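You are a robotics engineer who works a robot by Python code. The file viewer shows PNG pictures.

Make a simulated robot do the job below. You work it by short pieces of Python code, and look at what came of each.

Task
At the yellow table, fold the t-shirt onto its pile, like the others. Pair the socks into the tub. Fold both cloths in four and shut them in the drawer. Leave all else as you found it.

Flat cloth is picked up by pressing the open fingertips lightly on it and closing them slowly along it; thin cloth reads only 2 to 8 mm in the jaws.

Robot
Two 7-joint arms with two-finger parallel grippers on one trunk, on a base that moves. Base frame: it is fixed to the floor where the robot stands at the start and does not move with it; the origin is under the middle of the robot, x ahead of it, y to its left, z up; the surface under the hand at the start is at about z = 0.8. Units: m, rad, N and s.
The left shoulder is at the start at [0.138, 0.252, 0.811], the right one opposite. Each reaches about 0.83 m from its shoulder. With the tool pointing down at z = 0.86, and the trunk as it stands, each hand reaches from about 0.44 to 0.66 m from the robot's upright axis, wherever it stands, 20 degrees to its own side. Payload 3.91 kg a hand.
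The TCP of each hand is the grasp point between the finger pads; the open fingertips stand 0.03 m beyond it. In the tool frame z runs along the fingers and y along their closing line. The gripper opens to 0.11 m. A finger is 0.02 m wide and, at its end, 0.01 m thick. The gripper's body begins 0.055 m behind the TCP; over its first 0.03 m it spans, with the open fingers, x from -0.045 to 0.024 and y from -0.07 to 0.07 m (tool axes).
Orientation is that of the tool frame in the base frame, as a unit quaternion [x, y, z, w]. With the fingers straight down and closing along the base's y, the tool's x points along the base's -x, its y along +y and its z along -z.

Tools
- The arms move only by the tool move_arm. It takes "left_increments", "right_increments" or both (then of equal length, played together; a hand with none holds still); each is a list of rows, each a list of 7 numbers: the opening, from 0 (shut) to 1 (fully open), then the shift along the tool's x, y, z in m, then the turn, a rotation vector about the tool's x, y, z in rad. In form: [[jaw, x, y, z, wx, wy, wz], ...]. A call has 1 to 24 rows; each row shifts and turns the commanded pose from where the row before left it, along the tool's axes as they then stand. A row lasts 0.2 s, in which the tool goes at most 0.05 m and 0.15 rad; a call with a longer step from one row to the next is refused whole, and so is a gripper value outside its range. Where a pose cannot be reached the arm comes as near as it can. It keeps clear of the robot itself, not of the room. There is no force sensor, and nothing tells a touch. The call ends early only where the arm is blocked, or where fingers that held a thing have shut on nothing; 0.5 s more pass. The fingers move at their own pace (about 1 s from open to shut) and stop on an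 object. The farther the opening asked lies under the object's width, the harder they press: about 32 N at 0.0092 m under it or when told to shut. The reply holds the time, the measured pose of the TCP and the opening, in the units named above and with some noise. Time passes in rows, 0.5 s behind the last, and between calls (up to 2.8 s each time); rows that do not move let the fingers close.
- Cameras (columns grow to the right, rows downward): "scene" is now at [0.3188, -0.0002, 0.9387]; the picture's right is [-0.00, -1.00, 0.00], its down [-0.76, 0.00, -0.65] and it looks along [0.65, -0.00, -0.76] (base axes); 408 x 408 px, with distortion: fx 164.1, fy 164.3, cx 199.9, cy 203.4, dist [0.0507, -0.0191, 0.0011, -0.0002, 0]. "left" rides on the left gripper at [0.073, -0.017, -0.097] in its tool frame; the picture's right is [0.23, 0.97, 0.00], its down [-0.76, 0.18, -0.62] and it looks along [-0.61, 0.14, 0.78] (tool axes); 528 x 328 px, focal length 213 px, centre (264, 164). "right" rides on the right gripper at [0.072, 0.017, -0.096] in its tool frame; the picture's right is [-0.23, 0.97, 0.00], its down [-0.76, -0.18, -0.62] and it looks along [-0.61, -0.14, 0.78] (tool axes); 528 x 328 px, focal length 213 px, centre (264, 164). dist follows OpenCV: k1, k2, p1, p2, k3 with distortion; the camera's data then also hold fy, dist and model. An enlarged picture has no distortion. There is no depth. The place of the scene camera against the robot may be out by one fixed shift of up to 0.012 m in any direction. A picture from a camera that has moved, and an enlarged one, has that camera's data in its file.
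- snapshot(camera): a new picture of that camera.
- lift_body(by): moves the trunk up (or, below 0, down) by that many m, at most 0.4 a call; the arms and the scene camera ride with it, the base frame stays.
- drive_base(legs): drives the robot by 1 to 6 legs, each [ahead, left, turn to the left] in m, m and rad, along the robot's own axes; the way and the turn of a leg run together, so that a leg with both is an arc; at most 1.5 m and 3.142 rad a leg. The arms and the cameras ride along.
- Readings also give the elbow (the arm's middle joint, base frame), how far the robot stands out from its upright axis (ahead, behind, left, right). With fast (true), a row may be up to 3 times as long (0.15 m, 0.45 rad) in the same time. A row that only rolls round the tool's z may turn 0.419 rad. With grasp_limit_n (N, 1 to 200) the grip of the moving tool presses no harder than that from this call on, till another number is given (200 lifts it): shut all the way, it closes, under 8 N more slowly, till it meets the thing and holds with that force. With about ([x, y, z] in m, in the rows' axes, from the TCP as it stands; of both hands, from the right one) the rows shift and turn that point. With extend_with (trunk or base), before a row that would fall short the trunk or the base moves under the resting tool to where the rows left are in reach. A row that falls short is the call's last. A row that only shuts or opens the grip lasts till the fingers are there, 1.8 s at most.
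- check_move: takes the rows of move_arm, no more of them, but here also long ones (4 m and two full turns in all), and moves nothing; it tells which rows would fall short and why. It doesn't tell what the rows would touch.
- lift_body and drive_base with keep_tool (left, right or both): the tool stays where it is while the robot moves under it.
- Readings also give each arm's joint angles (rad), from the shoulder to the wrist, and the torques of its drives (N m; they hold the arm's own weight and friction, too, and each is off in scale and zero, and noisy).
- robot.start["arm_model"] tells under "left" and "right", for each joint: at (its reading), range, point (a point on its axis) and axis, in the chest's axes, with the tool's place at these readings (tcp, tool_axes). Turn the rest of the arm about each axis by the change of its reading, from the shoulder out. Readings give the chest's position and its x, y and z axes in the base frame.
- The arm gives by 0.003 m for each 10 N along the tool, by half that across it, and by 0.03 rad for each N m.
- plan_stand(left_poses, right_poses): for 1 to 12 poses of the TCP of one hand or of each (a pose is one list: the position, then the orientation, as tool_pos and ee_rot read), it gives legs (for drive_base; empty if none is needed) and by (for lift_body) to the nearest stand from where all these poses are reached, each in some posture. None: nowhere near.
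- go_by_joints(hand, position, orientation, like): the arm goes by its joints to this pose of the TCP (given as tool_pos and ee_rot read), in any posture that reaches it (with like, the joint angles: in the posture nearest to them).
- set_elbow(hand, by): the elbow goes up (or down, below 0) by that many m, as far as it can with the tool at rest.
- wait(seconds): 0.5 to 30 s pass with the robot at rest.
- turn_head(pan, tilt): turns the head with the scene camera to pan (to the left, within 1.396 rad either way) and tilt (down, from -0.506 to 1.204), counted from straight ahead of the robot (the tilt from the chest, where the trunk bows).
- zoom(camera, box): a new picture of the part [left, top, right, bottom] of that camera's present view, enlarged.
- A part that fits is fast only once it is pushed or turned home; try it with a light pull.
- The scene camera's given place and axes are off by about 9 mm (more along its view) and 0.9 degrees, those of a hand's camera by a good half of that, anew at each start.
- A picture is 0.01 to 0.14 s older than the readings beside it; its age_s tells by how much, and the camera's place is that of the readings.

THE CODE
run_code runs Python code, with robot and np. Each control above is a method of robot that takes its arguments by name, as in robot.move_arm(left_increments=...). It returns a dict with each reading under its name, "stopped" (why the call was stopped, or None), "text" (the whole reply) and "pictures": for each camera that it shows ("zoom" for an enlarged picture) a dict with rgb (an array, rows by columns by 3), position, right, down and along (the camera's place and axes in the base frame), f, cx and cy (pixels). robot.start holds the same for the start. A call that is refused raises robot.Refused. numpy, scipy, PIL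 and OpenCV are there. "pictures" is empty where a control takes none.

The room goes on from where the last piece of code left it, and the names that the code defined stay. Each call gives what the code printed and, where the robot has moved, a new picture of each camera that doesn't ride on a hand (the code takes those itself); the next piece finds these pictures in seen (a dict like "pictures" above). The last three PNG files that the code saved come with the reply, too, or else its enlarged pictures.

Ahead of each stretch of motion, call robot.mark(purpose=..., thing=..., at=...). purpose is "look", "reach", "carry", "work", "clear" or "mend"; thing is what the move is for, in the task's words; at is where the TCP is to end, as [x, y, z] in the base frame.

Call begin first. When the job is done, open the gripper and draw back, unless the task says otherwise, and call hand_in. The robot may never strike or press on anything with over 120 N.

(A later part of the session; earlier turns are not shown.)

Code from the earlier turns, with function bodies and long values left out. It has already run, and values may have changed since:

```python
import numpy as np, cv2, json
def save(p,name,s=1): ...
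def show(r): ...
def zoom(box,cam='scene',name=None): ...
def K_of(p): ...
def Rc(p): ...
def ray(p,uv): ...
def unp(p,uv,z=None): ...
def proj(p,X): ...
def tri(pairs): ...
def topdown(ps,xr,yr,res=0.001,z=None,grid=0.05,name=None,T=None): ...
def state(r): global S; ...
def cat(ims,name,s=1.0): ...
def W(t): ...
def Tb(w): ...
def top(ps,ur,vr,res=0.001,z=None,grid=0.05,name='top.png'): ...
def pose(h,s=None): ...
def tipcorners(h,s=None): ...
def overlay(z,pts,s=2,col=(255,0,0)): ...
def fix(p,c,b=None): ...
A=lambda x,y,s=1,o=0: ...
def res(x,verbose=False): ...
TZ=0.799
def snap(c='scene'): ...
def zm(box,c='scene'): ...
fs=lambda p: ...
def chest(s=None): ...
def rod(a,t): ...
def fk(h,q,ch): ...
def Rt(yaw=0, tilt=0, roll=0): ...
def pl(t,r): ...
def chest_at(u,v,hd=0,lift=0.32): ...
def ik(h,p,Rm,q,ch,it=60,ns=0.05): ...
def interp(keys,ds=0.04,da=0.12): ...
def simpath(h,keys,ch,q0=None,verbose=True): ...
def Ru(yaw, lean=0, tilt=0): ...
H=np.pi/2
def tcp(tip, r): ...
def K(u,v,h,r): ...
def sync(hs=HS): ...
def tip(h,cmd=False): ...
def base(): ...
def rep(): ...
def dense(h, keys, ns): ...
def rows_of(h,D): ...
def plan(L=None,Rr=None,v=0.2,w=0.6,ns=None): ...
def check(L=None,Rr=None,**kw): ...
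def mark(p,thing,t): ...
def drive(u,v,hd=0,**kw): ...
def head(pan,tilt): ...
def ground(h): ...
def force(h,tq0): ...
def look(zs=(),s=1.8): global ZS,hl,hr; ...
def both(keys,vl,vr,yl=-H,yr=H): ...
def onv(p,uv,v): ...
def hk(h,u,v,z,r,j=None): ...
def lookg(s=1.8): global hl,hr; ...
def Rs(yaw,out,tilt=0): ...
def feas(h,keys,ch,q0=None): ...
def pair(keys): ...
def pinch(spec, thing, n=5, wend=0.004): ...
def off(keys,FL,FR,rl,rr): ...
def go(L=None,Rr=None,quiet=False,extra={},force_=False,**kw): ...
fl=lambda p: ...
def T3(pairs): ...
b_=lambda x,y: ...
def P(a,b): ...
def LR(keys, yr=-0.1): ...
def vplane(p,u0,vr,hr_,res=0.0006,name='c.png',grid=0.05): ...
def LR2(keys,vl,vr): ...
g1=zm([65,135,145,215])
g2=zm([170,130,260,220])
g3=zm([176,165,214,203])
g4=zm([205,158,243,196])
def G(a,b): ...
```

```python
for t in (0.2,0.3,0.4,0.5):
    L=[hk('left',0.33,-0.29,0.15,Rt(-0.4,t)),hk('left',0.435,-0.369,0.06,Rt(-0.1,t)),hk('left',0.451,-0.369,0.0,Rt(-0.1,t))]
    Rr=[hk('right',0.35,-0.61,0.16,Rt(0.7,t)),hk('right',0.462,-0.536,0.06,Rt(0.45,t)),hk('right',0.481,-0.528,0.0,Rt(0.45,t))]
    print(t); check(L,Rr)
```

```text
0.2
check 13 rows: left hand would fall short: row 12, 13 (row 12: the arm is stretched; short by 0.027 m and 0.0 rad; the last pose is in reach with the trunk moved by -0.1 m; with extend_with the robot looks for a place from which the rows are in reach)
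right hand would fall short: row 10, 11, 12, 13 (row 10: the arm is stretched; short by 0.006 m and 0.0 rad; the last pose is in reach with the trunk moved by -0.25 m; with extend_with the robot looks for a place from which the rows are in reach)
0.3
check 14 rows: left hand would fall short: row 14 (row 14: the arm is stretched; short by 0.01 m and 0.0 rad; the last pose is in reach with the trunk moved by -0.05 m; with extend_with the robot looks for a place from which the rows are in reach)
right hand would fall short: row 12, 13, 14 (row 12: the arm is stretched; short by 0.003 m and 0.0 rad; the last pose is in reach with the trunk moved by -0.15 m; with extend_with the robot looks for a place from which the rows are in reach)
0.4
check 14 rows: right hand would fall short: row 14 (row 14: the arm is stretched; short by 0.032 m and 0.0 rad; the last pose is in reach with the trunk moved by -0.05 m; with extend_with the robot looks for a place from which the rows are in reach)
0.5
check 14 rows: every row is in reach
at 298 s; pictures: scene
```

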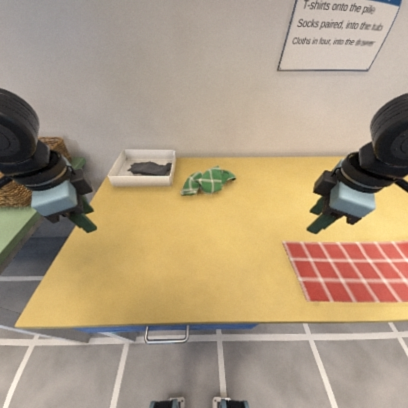

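```python
RL=Rt(-0.1,0.42); RR=Rt(0.42,0.55)
L=[hk('left',0.32,-0.28,0.15,Rt(-0.5,0.3),0.04),hk('left',0.428,-0.367,0.055,RL,0.04)]
Rr=[hk('right',0.33,-0.62,0.15,Rt(0.7,0.4),0.04),hk('right',0.448,-0.543,0.055,RR,0.04)]
mark('reach','corners of the green cloth',L[-1])
go(L,Rr,v=[0.22,0.16])
look([[170,150,240,220]])
zl=zm([200,20,380,150],'left'); zr=zm([170,20,350,150],'right'); cat([zl,zr],'a.png',1.8)
```

```text
left tip [ 0.4277 -0.367   0.0612] err mm [-0.3 -0.1  0. ] rot [0.002 0.001 0.003] w 0.0411 q [1.922, 0.173, -1.63, 0.981, 1.22, -1.141, 0.812] tq [26.54, -0.55, 7.07, -1.04, -0.19, 0.23, -0.03]
right tip [ 0.4477 -0.5435  0.0542] err mm [-0.1 -0.5 -0.7] rot [-0.003  0.006  0.001] w 0.0396 q [1.869, 0.323, -1.587, 1.03, 1.29, -0.915, 0.356] tq [14.11, -2.18, 10.03, 0.31, -0.36, 0.17, 0.28]
t 300.9 base [-0.29   -0.4326 -0.012 ] chest z 1.1491 stopped None
at 301 s; pictures: scene, c1.png, c2.png, a.png
```

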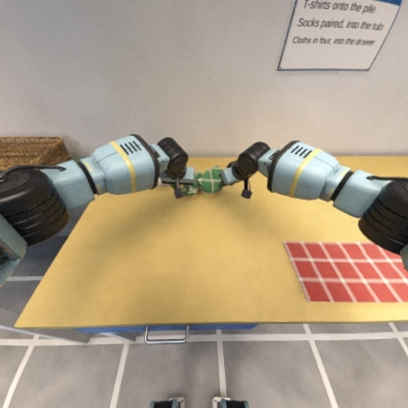

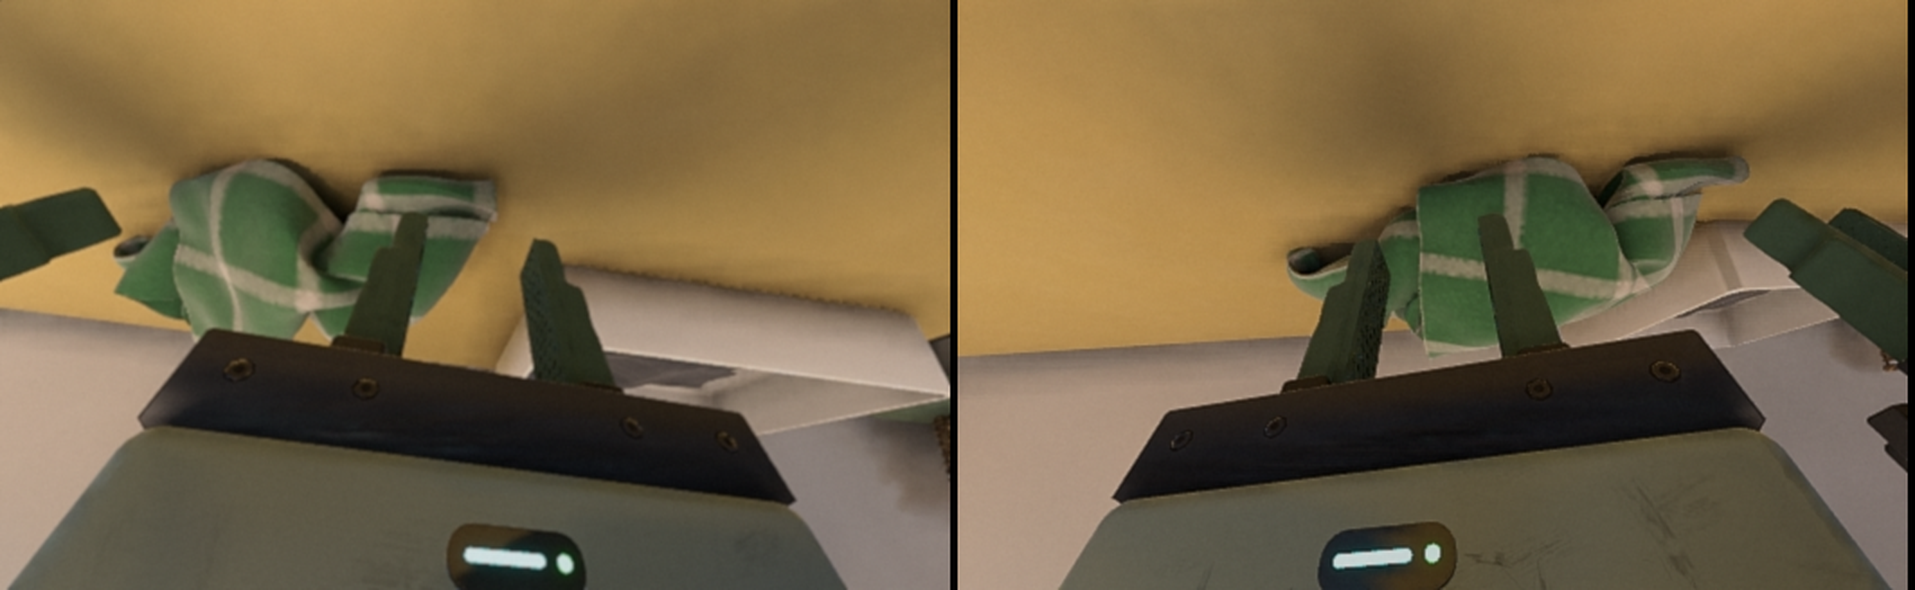

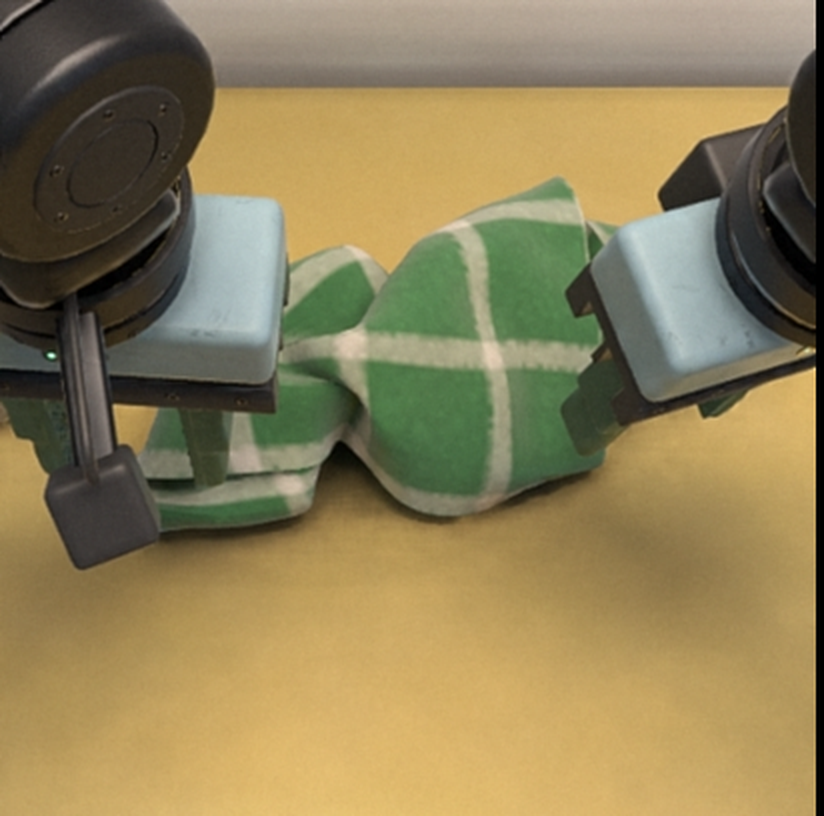

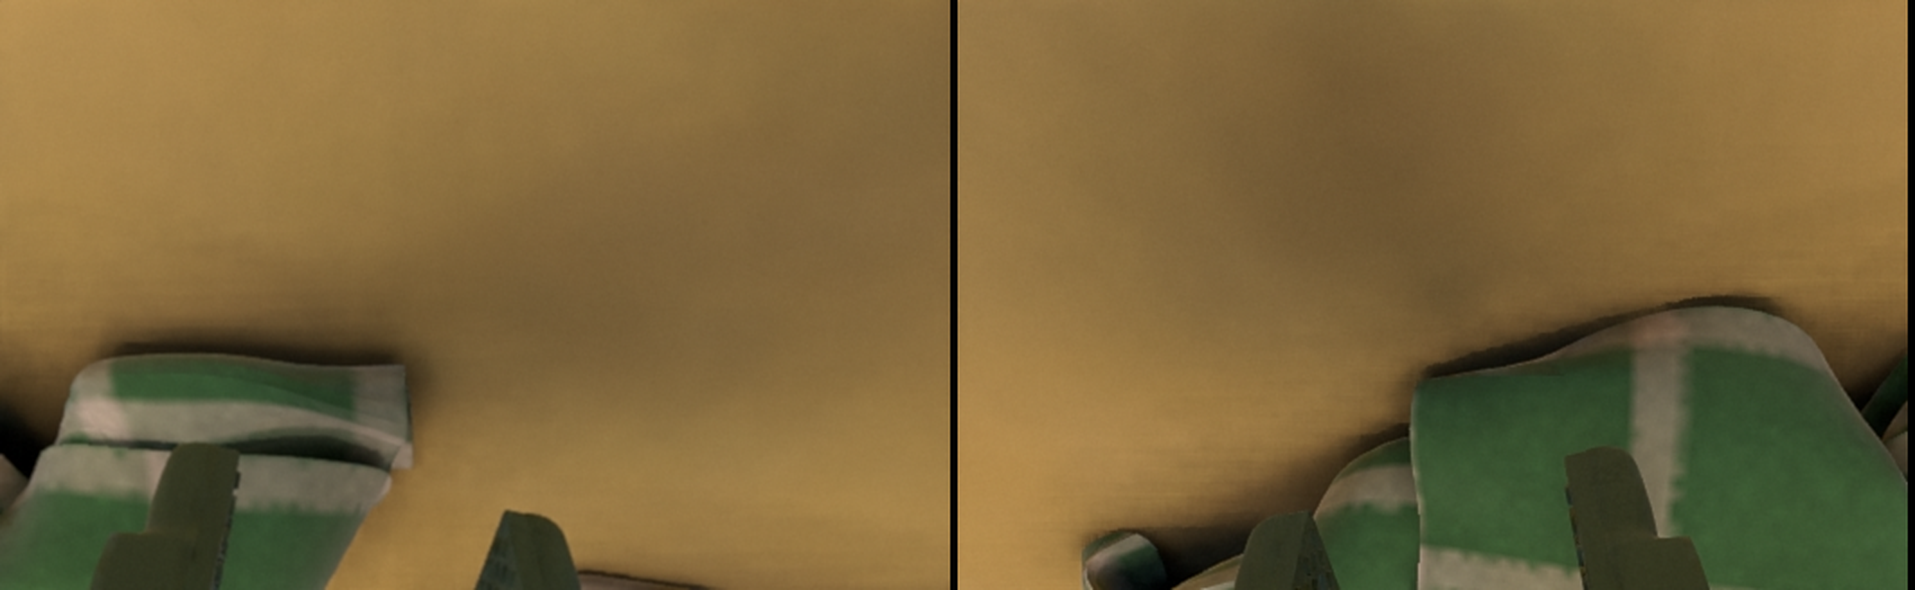

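```python
zl=zm([195,85,290,144],'left'); zr=zm([355,70,450,129],'right')
def br(p,g=1.6): return np.clip(255*(p['rgb']/255.0)**(1/g)*1.05,0,255).astype(np.uint8)
cat([br(zl)],'a.png',2.6); cat([br(zr)],'b.png',2.6); cat([br(g3,1.5)[230:360,30:260]],'c.png',6)
```

```text
at 301 s; pictures: a.png, b.png, c.png
```

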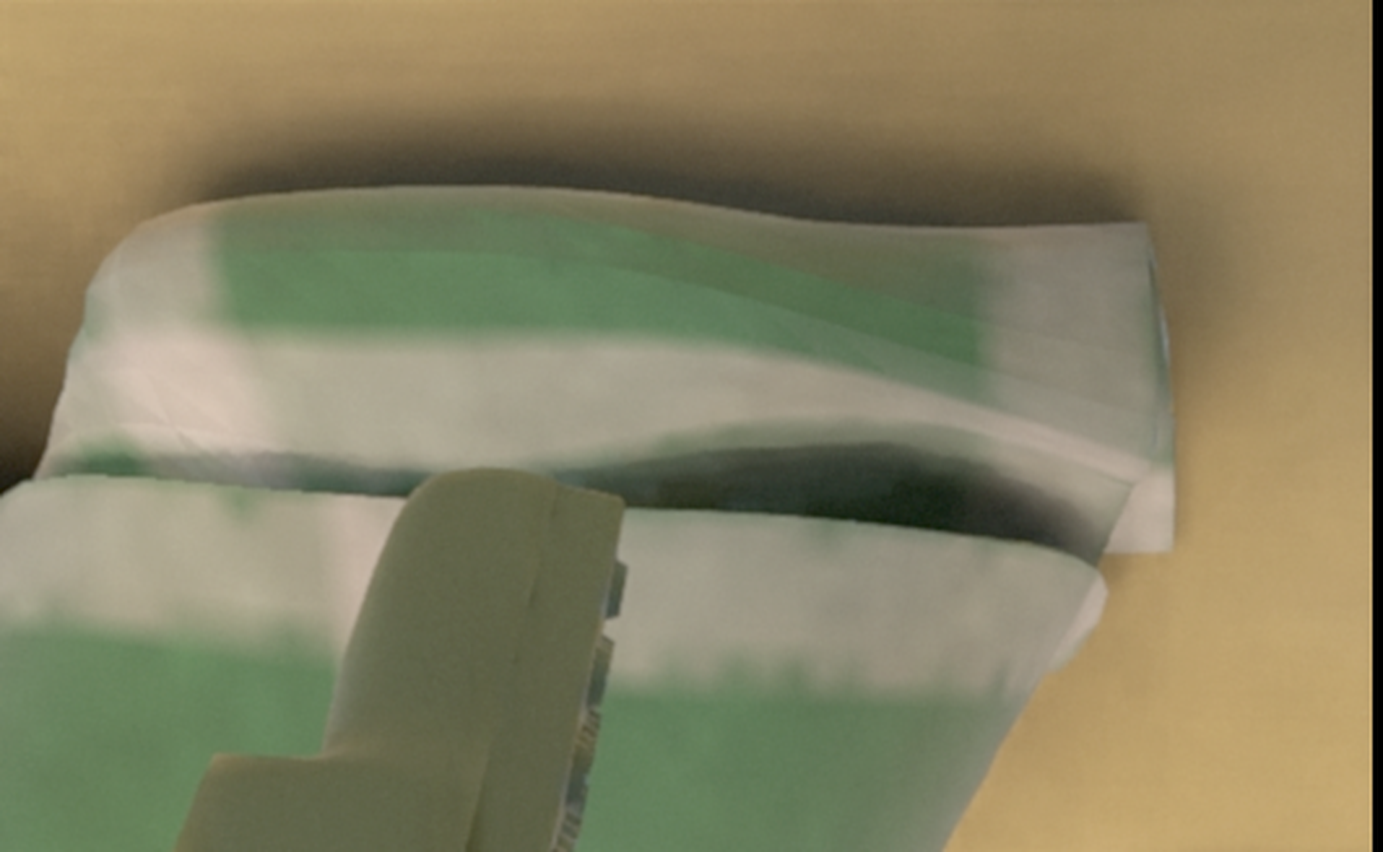

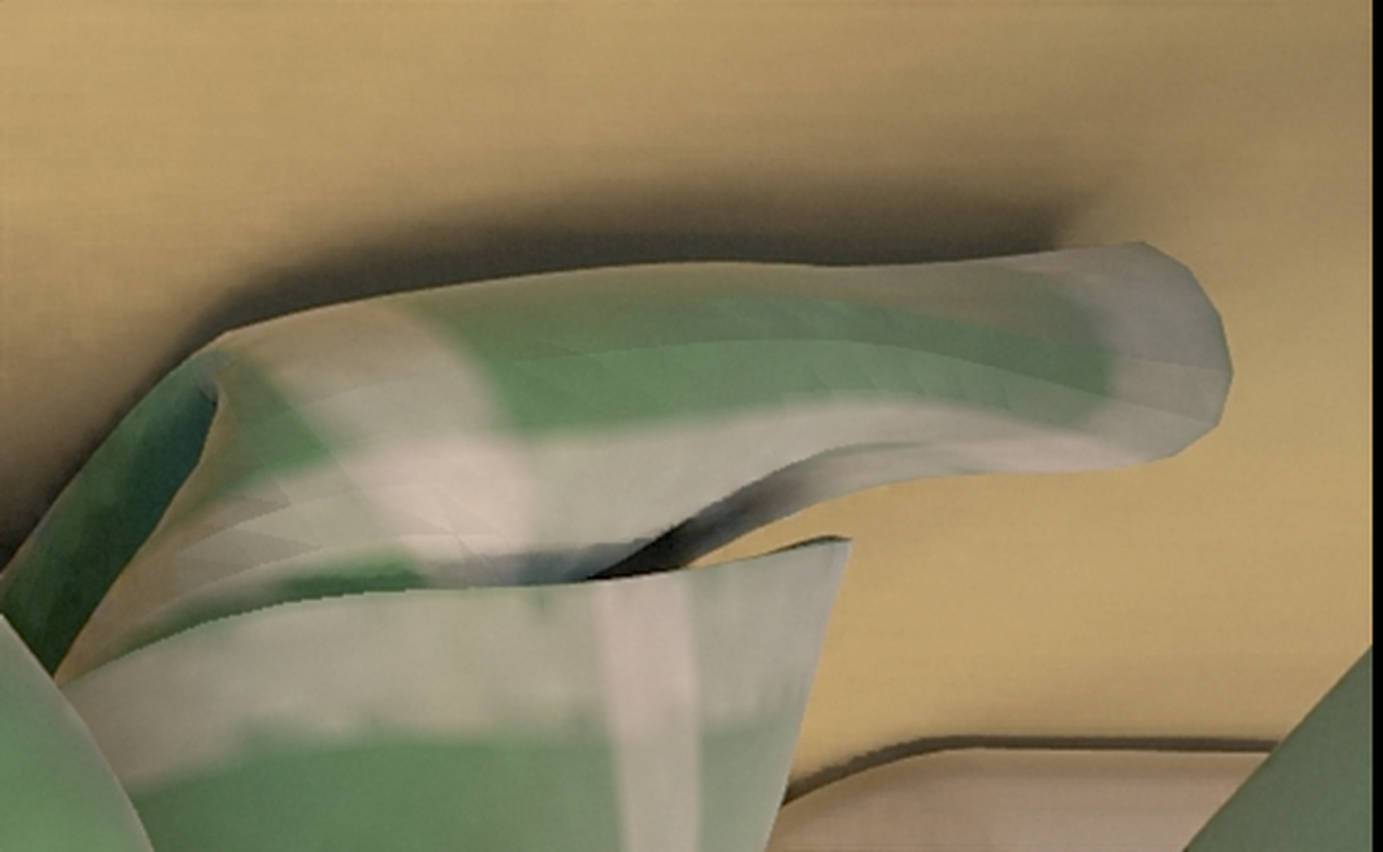

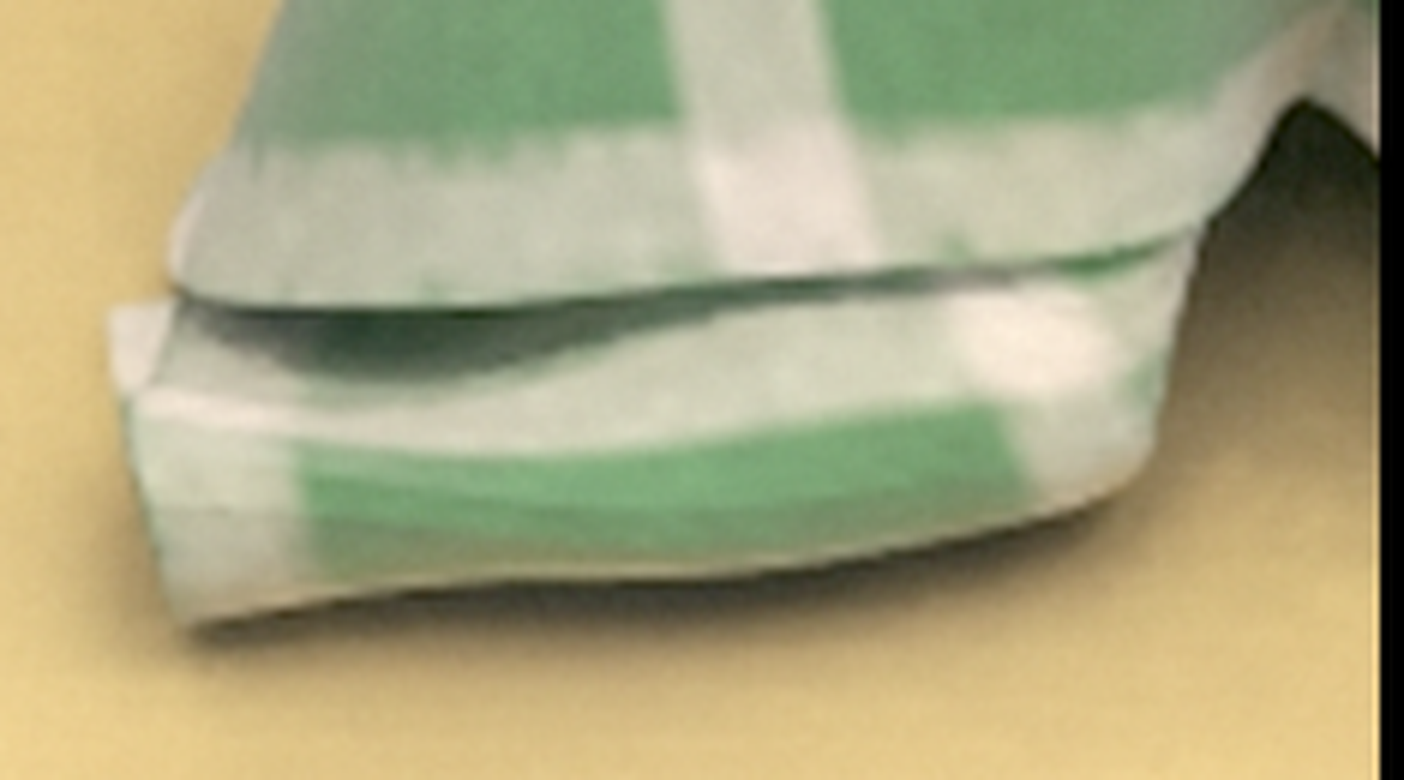

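```python
def G(a,b): return T3([(zl,np.array(a)/2.6),(g3,np.array(b)/6+[30,230])])
for n,a,b in [('C1',(1172,550),(110,310)),('rollnear',(1147,240),(185,615)),('crosstop',(1135,475),(140,400)),('topL',(1100,575),(175,290)),('x06',(185,385),(1030,340)),('g',(980,400),(300,450))]:
    print(n,end=' '); G(a,b)
# C2 from right hand view and scene
hr=snap('right')
zr2=zm([215,75,310,134],'right'); cat([br(zr2)],'a.png',2.6)
```

```text
C1 [ 0.4191 -0.3615  0.0511] [array([-4.1, -2.4]), array([-1.6, -0.6])]
rollnear [ 0.4889 -0.3566 -0.041 ] [array([ 5.2, -6.1]), array([ 1.9, -3.2])]
crosstop [ 0.3891 -0.3666  0.0721] [array([ -7.2, -10. ]), array([-2.5, -2.3])]
topL [ 0.4226 -0.3649  0.05  ] [array([-6. , -5.3]), array([-2.5, -1.4])]
x06 [ 0.4473 -0.4185  0.0245] [array([ -0.8, -11.2]), array([-0.8, -4.2])]
g [ 0.4294 -0.3715  0.0318] [array([ -1.8, -14.5]), array([-1.6, -5. ])]
at 301 s; pictures: a.png
```

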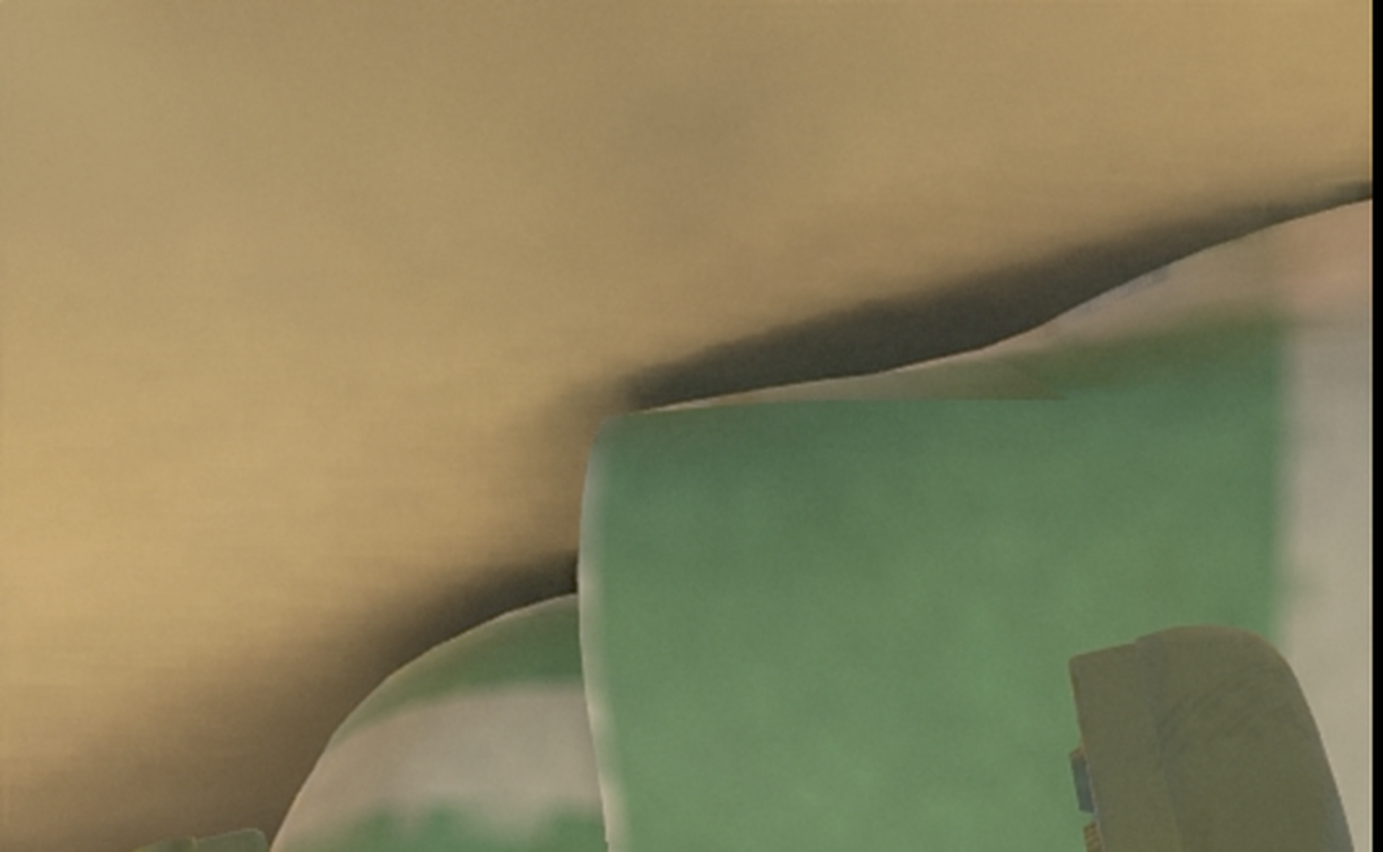

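```python
def G(a,b,c): return T3([(zl,np.array(a)/2.6),(zr,np.array(b)/2.6),(g3,np.array(c)/6+[30,230])])
for n,a,b,c in [('x06 inner',(235,330),(510,432),(1000,400)),('g',(980,398),(1085,428),(300,450))]:
    print(n,end=' '); G(a,b,c)
for z in (0,0.005,0.01): print('C2',z,Tb(unp(zr2,np.array([610,415])/2.6,TZ+z))[:2], 'C1',Tb(unp(zl,np.array([1172,550])/2.6,TZ+z))[:2],'roll',Tb(unp(zl,np.array([1147,225])/2.6,TZ+z))[:2])
print('topL',[Tb(unp(zl,np.array([1100,575])/2.6,TZ+z))[:2] for z in (0.005,0.01,0.02)])
T3([(zr,np.array([650,578])/2.6),(g3,np.array([800,275])/6+[30,230])])
```

```text
x06 inner [ 0.4463 -0.4165  0.0179] [array([  1.1, -23.4]), array([-5.3, 20.9]), array([-0.6, -0.3])]
g [ 0.4433 -0.3705  0.0169] [array([  4.2, -23.1]), array([-5.2, 17.8]), array([ 0.2, -1.4])]
C2 0 [ 0.4774 -0.5377] C1 [ 0.4808 -0.3542] roll [ 0.4489 -0.3611]
C2 0.005 [ 0.4711 -0.5395] C1 [ 0.4748 -0.3548] roll [ 0.444  -0.3616]
C2 0.01 [ 0.4647 -0.5413] C1 [ 0.4688 -0.3555] roll [ 0.439 -0.362]
topL [array([ 0.4788, -0.3595]), array([ 0.4726, -0.36  ]), array([ 0.4604, -0.361 ])]
[ 0.45   -0.4035  0.0237] [array([-2.6,  8.1]), array([-0.3,  3.6])]
at 301 s; pictures: none, as the robot has not moved
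```

```python
mark('reach','corners of the green cloth',(0.448,-0.368,0.0))
go([hk('left',0.44,-0.368,0.022,RL,0.04)],[hk('right',0.468,-0.531,0.022,RR,0.04)],v=0.12,quiet=True)
ok=pinch({'left':(0.449,-0.369,0.002,RL,0),'right':(0.481,-0.526,0.003,RR,0)},'corners of the green cloth',n=4)
print(ok); look([[170,150,240,220]])
```

```text
press {'left': np.float64(0.0008), 'right': np.float64(0.0001)}
press {'left': np.float64(0.0037), 'right': np.float64(0.002)}
left tip [ 0.4479 -0.3707  0.0089] err mm [-1.2 -1.6  3.7] rot [-0.003 -0.003 -0.005] w 0.0024 q [1.82, 0.047, -1.607, 0.693, 1.215, -1.031, 0.658] tq [23.3, 0.65, 3.59, -1.52, -0.25, -0.01, 0.04]
right tip [ 0.4796 -0.5263  0.0018] err mm [-1.5 -0.2  1.8] rot [-0.003  0.    -0.004] w 0.0024 q [1.77, 0.086, -1.522, 0.569, 1.358, -0.819, 0.091] tq [13.24, -3.88, 5.5, 1.17, 0.07, -0.27, 0.3]
t 310.4 base [-0.2901 -0.4326 -0.012 ] chest z 1.1493 stopped None
True
at 310 s; pictures: scene, c1.png, c2.png
```

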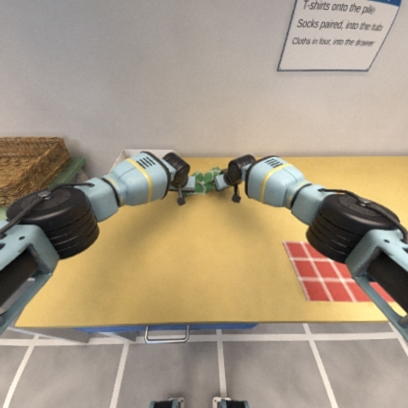

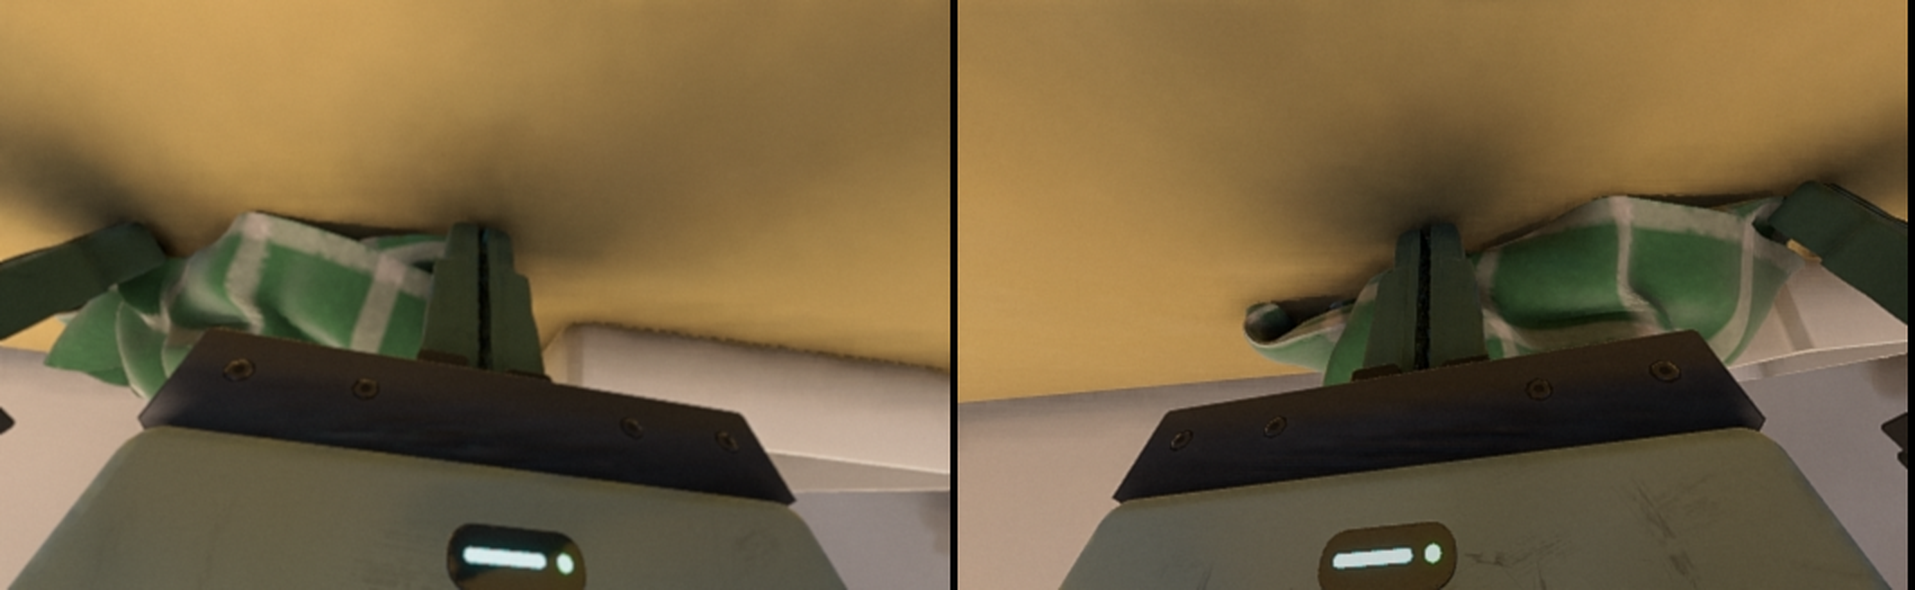

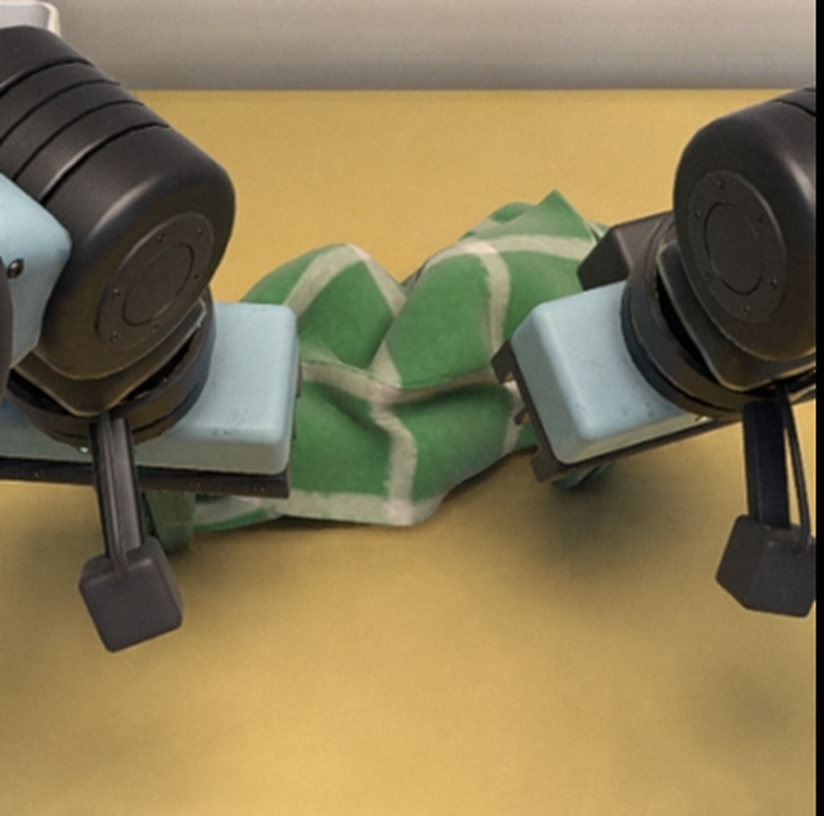

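```python
L=[hk('left',0.425,-0.365,0.06,Rt(-0.1,0.45)),hk('left',0.34,-0.325,0.24,Rt(-0.05,0.55)),hk('left',0.28,-0.295,0.42,Rt(0,0.75))]
Rr=[hk('right',0.445,-0.53,0.06,Rt(0.35,0.55)),hk('right',0.345,-0.535,0.24,Rt(0.15,0.6)),hk('right',0.28,-0.535,0.42,Rt(0.05,0.75))]
mark('work','spread the green cloth',L[-1])
go(L,Rr,v=[0.14,0.2,0.2])
ZS=[zm([100,60,300,260])]; cat(ZS,'c2.png',2.4)
hl=snap('left'); hr=snap('right'); cat([hl,hr],'c1.png',1.8)
```

```text
left tip [ 0.2797 -0.2946  0.4264] err mm [-0.3  0.3  0.1] rot [ 0.001 -0.001  0.004] w 0.0024 q [2.513, 0.595, -1.414, 1.808, 1.354, -1.635, 1.201] tq [19.2, -1.09, 7.73, -4.09, -0.47, 0.22, 0.06]
right tip [ 0.2791 -0.5345  0.42  ] err mm [-0.9  0.4 -0.1] rot [ 0.001 -0.     0.004] w 0.0024 q [2.492, 0.51, -1.407, 1.775, 1.344, -1.599, 1.192] tq [10.04, -2.18, 10.94, -4.57, -0.98, -0.04, 0.24]
t 313.7 base [-0.2901 -0.4326 -0.012 ] chest z 1.1508 stopped None
at 315 s; pictures: scene, c2.png, c1.png
```

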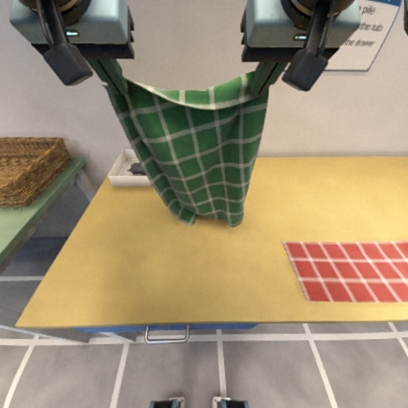

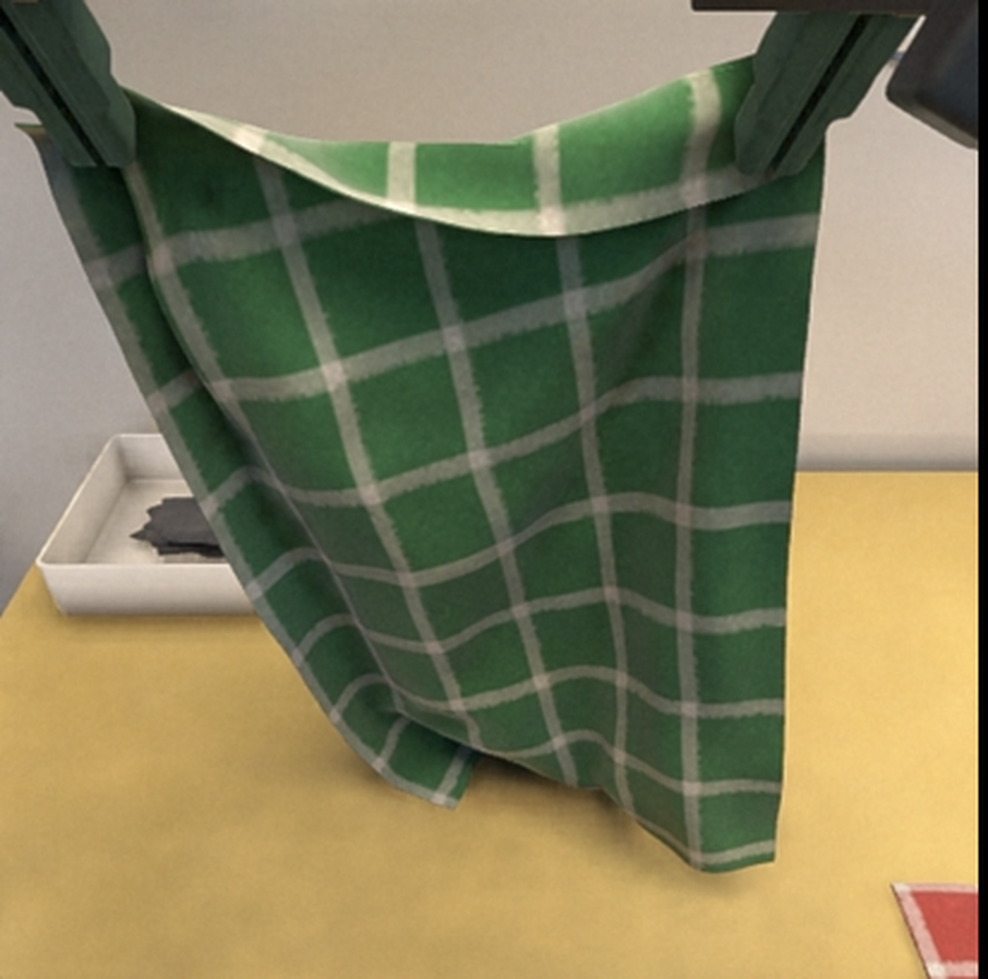

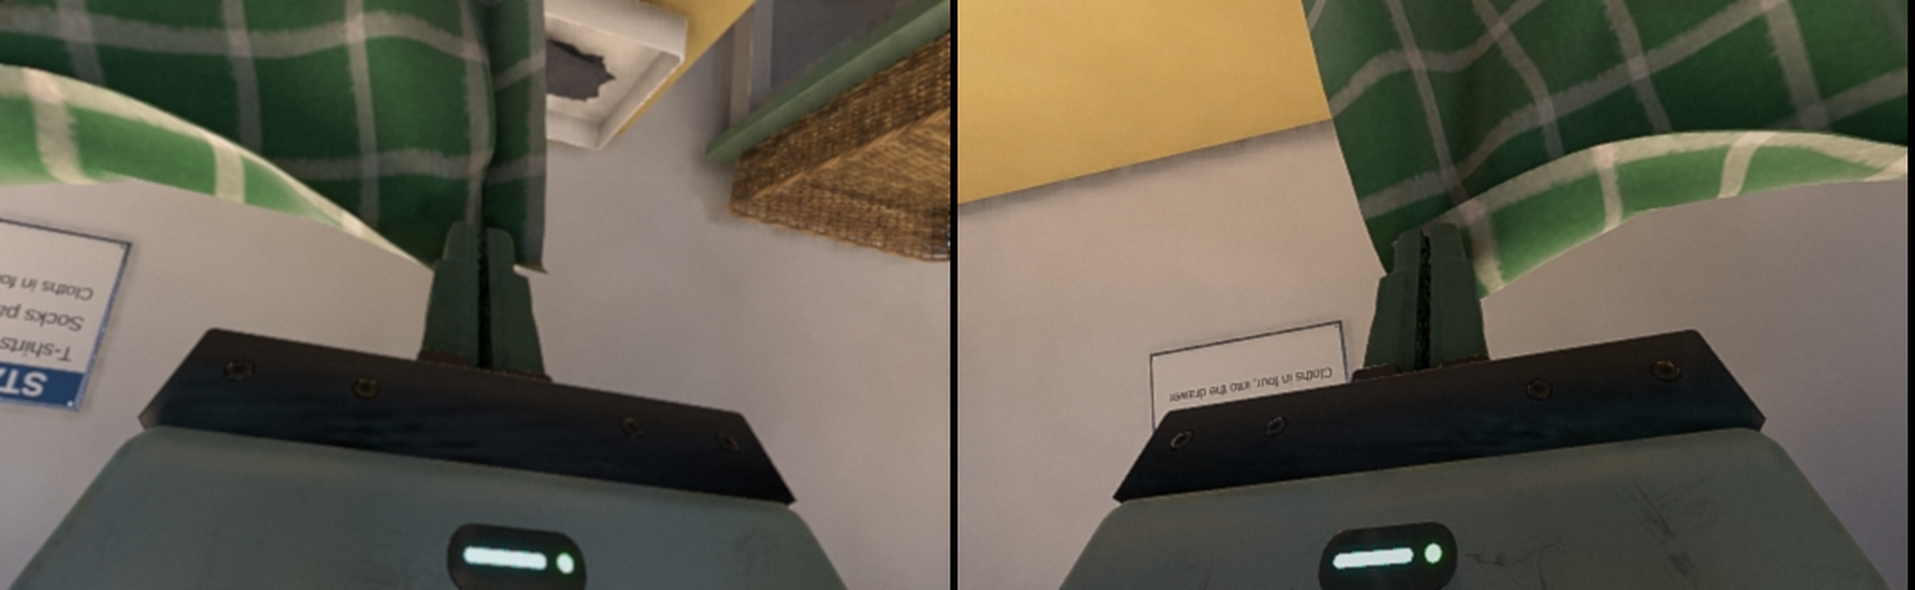

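```python
vl,vr=-0.335,-0.603
ks=[(0.37,0.505,0.9),(0.50,0.495,1.0),(0.475,0.42,0.95),(0.30,0.27,0.6),(0.12,0.12,0.2),(0.012,0.05,-0.05),(-0.005,0.012,-0.1)]
L=[hk('left',k[0],vl+(0.015 if i==0 else 0),k[1],Rt(0,k[2])) for i,k in enumerate(ks)]; Rr=[hk('right',k[0],vr+(0.018 if i==0 else 0),k[1],Rt(0,k[2])) for i,k in enumerate(ks)]
check(L,Rr); print(robot.wait.__doc__); print({k:v for k,v in S.items() if 'stands' in k or 'out' in k})
```

```text
check 28 rows: every row is in reach
None
{"left joints allow a turn about the tool's z of": [4.189, -1.92], "right joints allow a turn about the tool's z of": [1.92, -4.189], 'stands out': [0.57, 0.29, 0.48, 0.46]}
at 318 s; pictures: scene
```

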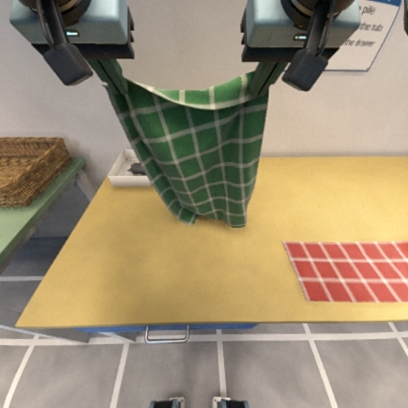

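```python
mark('work','lay the green cloth flat',L[-1])
go(L,Rr,v=[0.2,0.15,0.14,0.19,0.19,0.16,0.12])
ZS=[zm([100,140,320,360])]
top([ZS[0]],(-0.08,0.56),(-0.76,-0.2),0.0006,TZ+0.001,0.02,'top.png')
hl=snap('left'); hr=snap('right'); cat([hl,hr],'c1.png',1.8)
```

```text
left tip [-0.0037 -0.3358  0.0183] err mm [ 1.2 -0.7  0.1] rot [-0.005 -0.004  0.002] w 0.0024 q [1.827, 0.552, -1.772, 2.347, 1.321, -1.449, 1.834] tq [15.3, 1.06, 5.81, 1.27, 0.25, -0.45, 0.12]
right tip [-0.0046 -0.6023  0.0115] err mm [ 0.3  0.5 -0.5] rot [ 0.005 -0.004  0.002] w 0.003 q [1.817, 0.813, -1.801, 2.433, 1.276, -1.426, 1.639] tq [7.24, -0.72, 7.24, 1.74, -0.04, -0.83, 0.27]
t 325.7 base [-0.2901 -0.4326 -0.012 ] chest z 1.1499 stopped None
at 326 s; pictures: scene, top.png, c1.png
```

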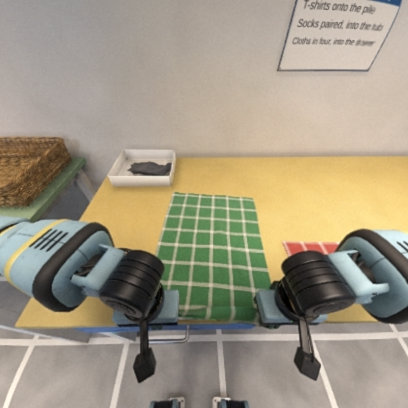

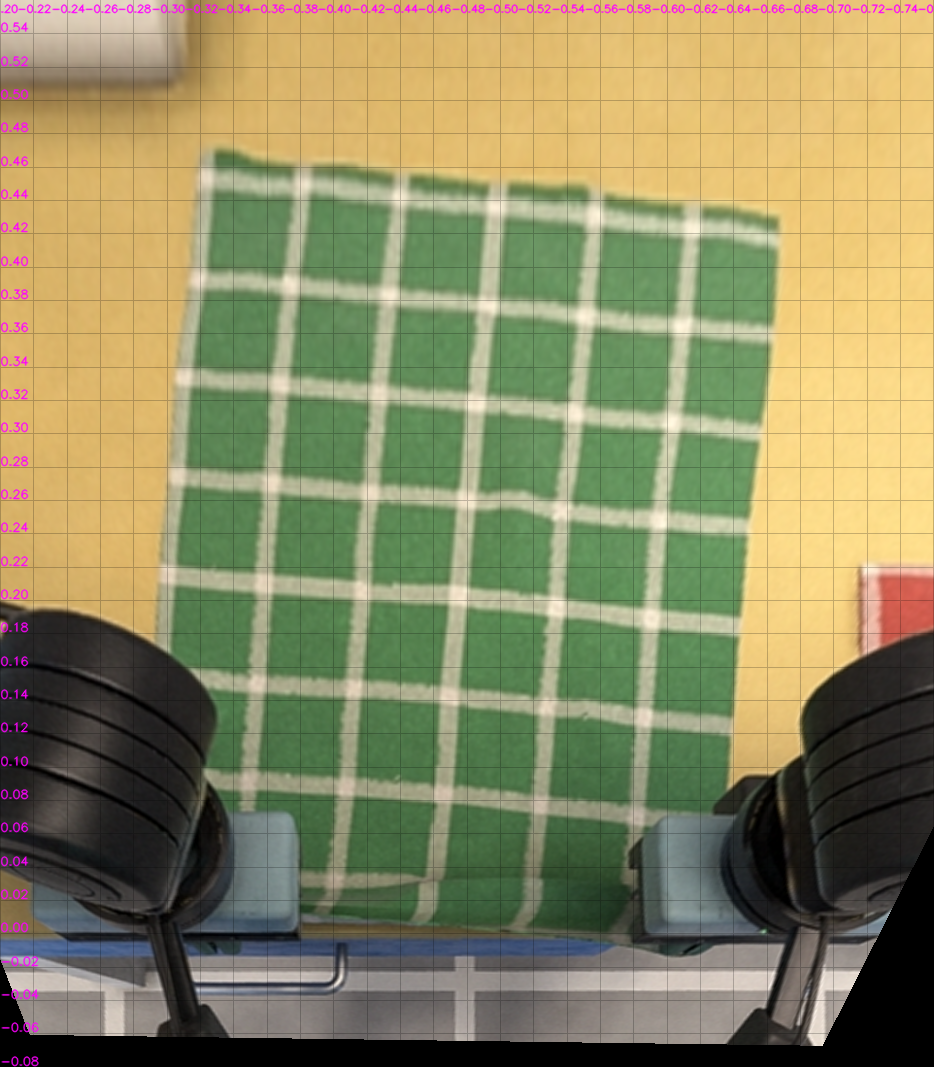

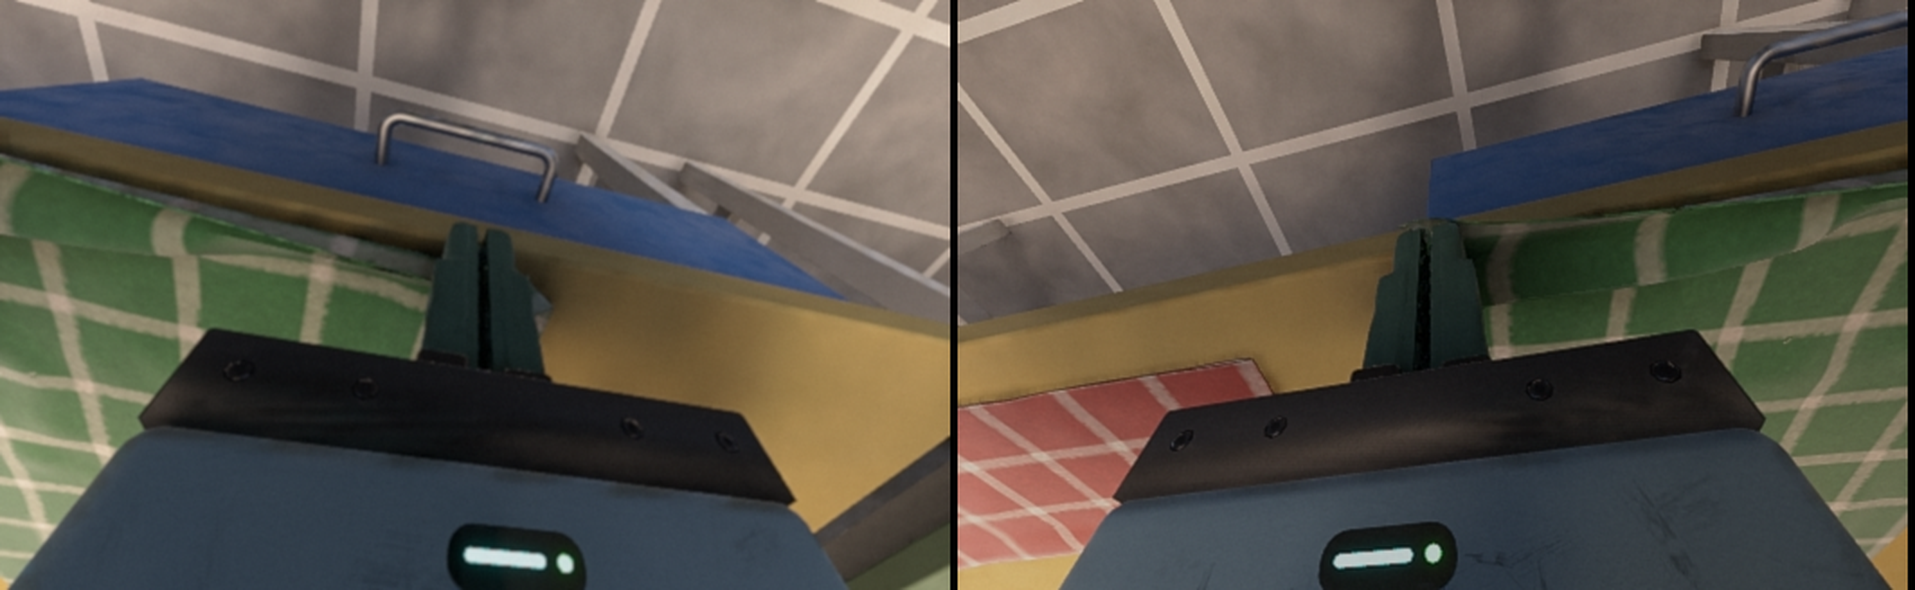

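```python
zl=zm([190,45,330,132],'left'); zr=zm([400,0,528,80],'right'); zs=zm([135,305,200,370]); HLd,HRd,SCd=hl,hr,snap('scene')
cat([zl,zr],'a.png',1.8); cat([zs],'b.png',2)
Zd=(zl,zr,zs)
mark('clear','green cloth',(-0.005,vl,0.05))
L=[hk('left',-0.005,vl,0.014,Rt(0,-0.1),0.028),hk('left',-0.01,vl,0.05,Rt(0,-0.1),0.04)]
Rr=[hk('right',-0.005,vr,0.014,Rt(0,-0.1),0.028),hk('right',-0.01,vr,0.05,Rt(0,-0.1),0.04)]
go(L,Rr,ns=[2,2],quiet=True)
RL=Ru(-H-0.097); RR=Ru(H-0.097)
mark('reach','middle line of the green cloth',(0.22,-0.311,0.06))
L=[hk('left',0.10,-0.32,0.08,Ru(-0.85,-0.05),0.048),hk('left',0.22,-0.311,0.055,RL,0.048)]
Rr=[hk('right',0.09,-0.62,0.08,Ru(0.75,-0.05),0.048),hk('right',0.189,-0.629,0.055,RR,0.048)]
go(L,Rr,w=0.72)
ZS=[zm([100,140,320,360])]
top([ZS[0]],(-0.08,0.56),(-0.76,-0.2),0.0006,TZ+0.001,0.02,'top.png')
```

```text
left tip [ 0.2204 -0.3107  0.061 ] err mm [ 0.3  0.1 -0.2] rot [ 0.005 -0.003  0.   ] w 0.0465 q [1.974, 0.534, -1.677, 1.714, 1.496, -1.447, -0.469] tq [22.91, 0.35, 9.05, -0.23, -0.04, 0.01, 0.12]
right tip [ 0.1887 -0.6294  0.0542] err mm [-0.3 -0.4 -0.8] rot [0. 0. 0.] w 0.048 q [1.972, 0.75, -1.702, 1.887, 1.477, -1.422, -0.34] tq [10.76, -1.81, 11.43, 0.56, -0.19, -0.35, 0.3]
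t 334.9 base [-0.2901 -0.4326 -0.012 ] chest z 1.15 stopped None
at 335 s; pictures: scene, a.png, b.png, top.png
```

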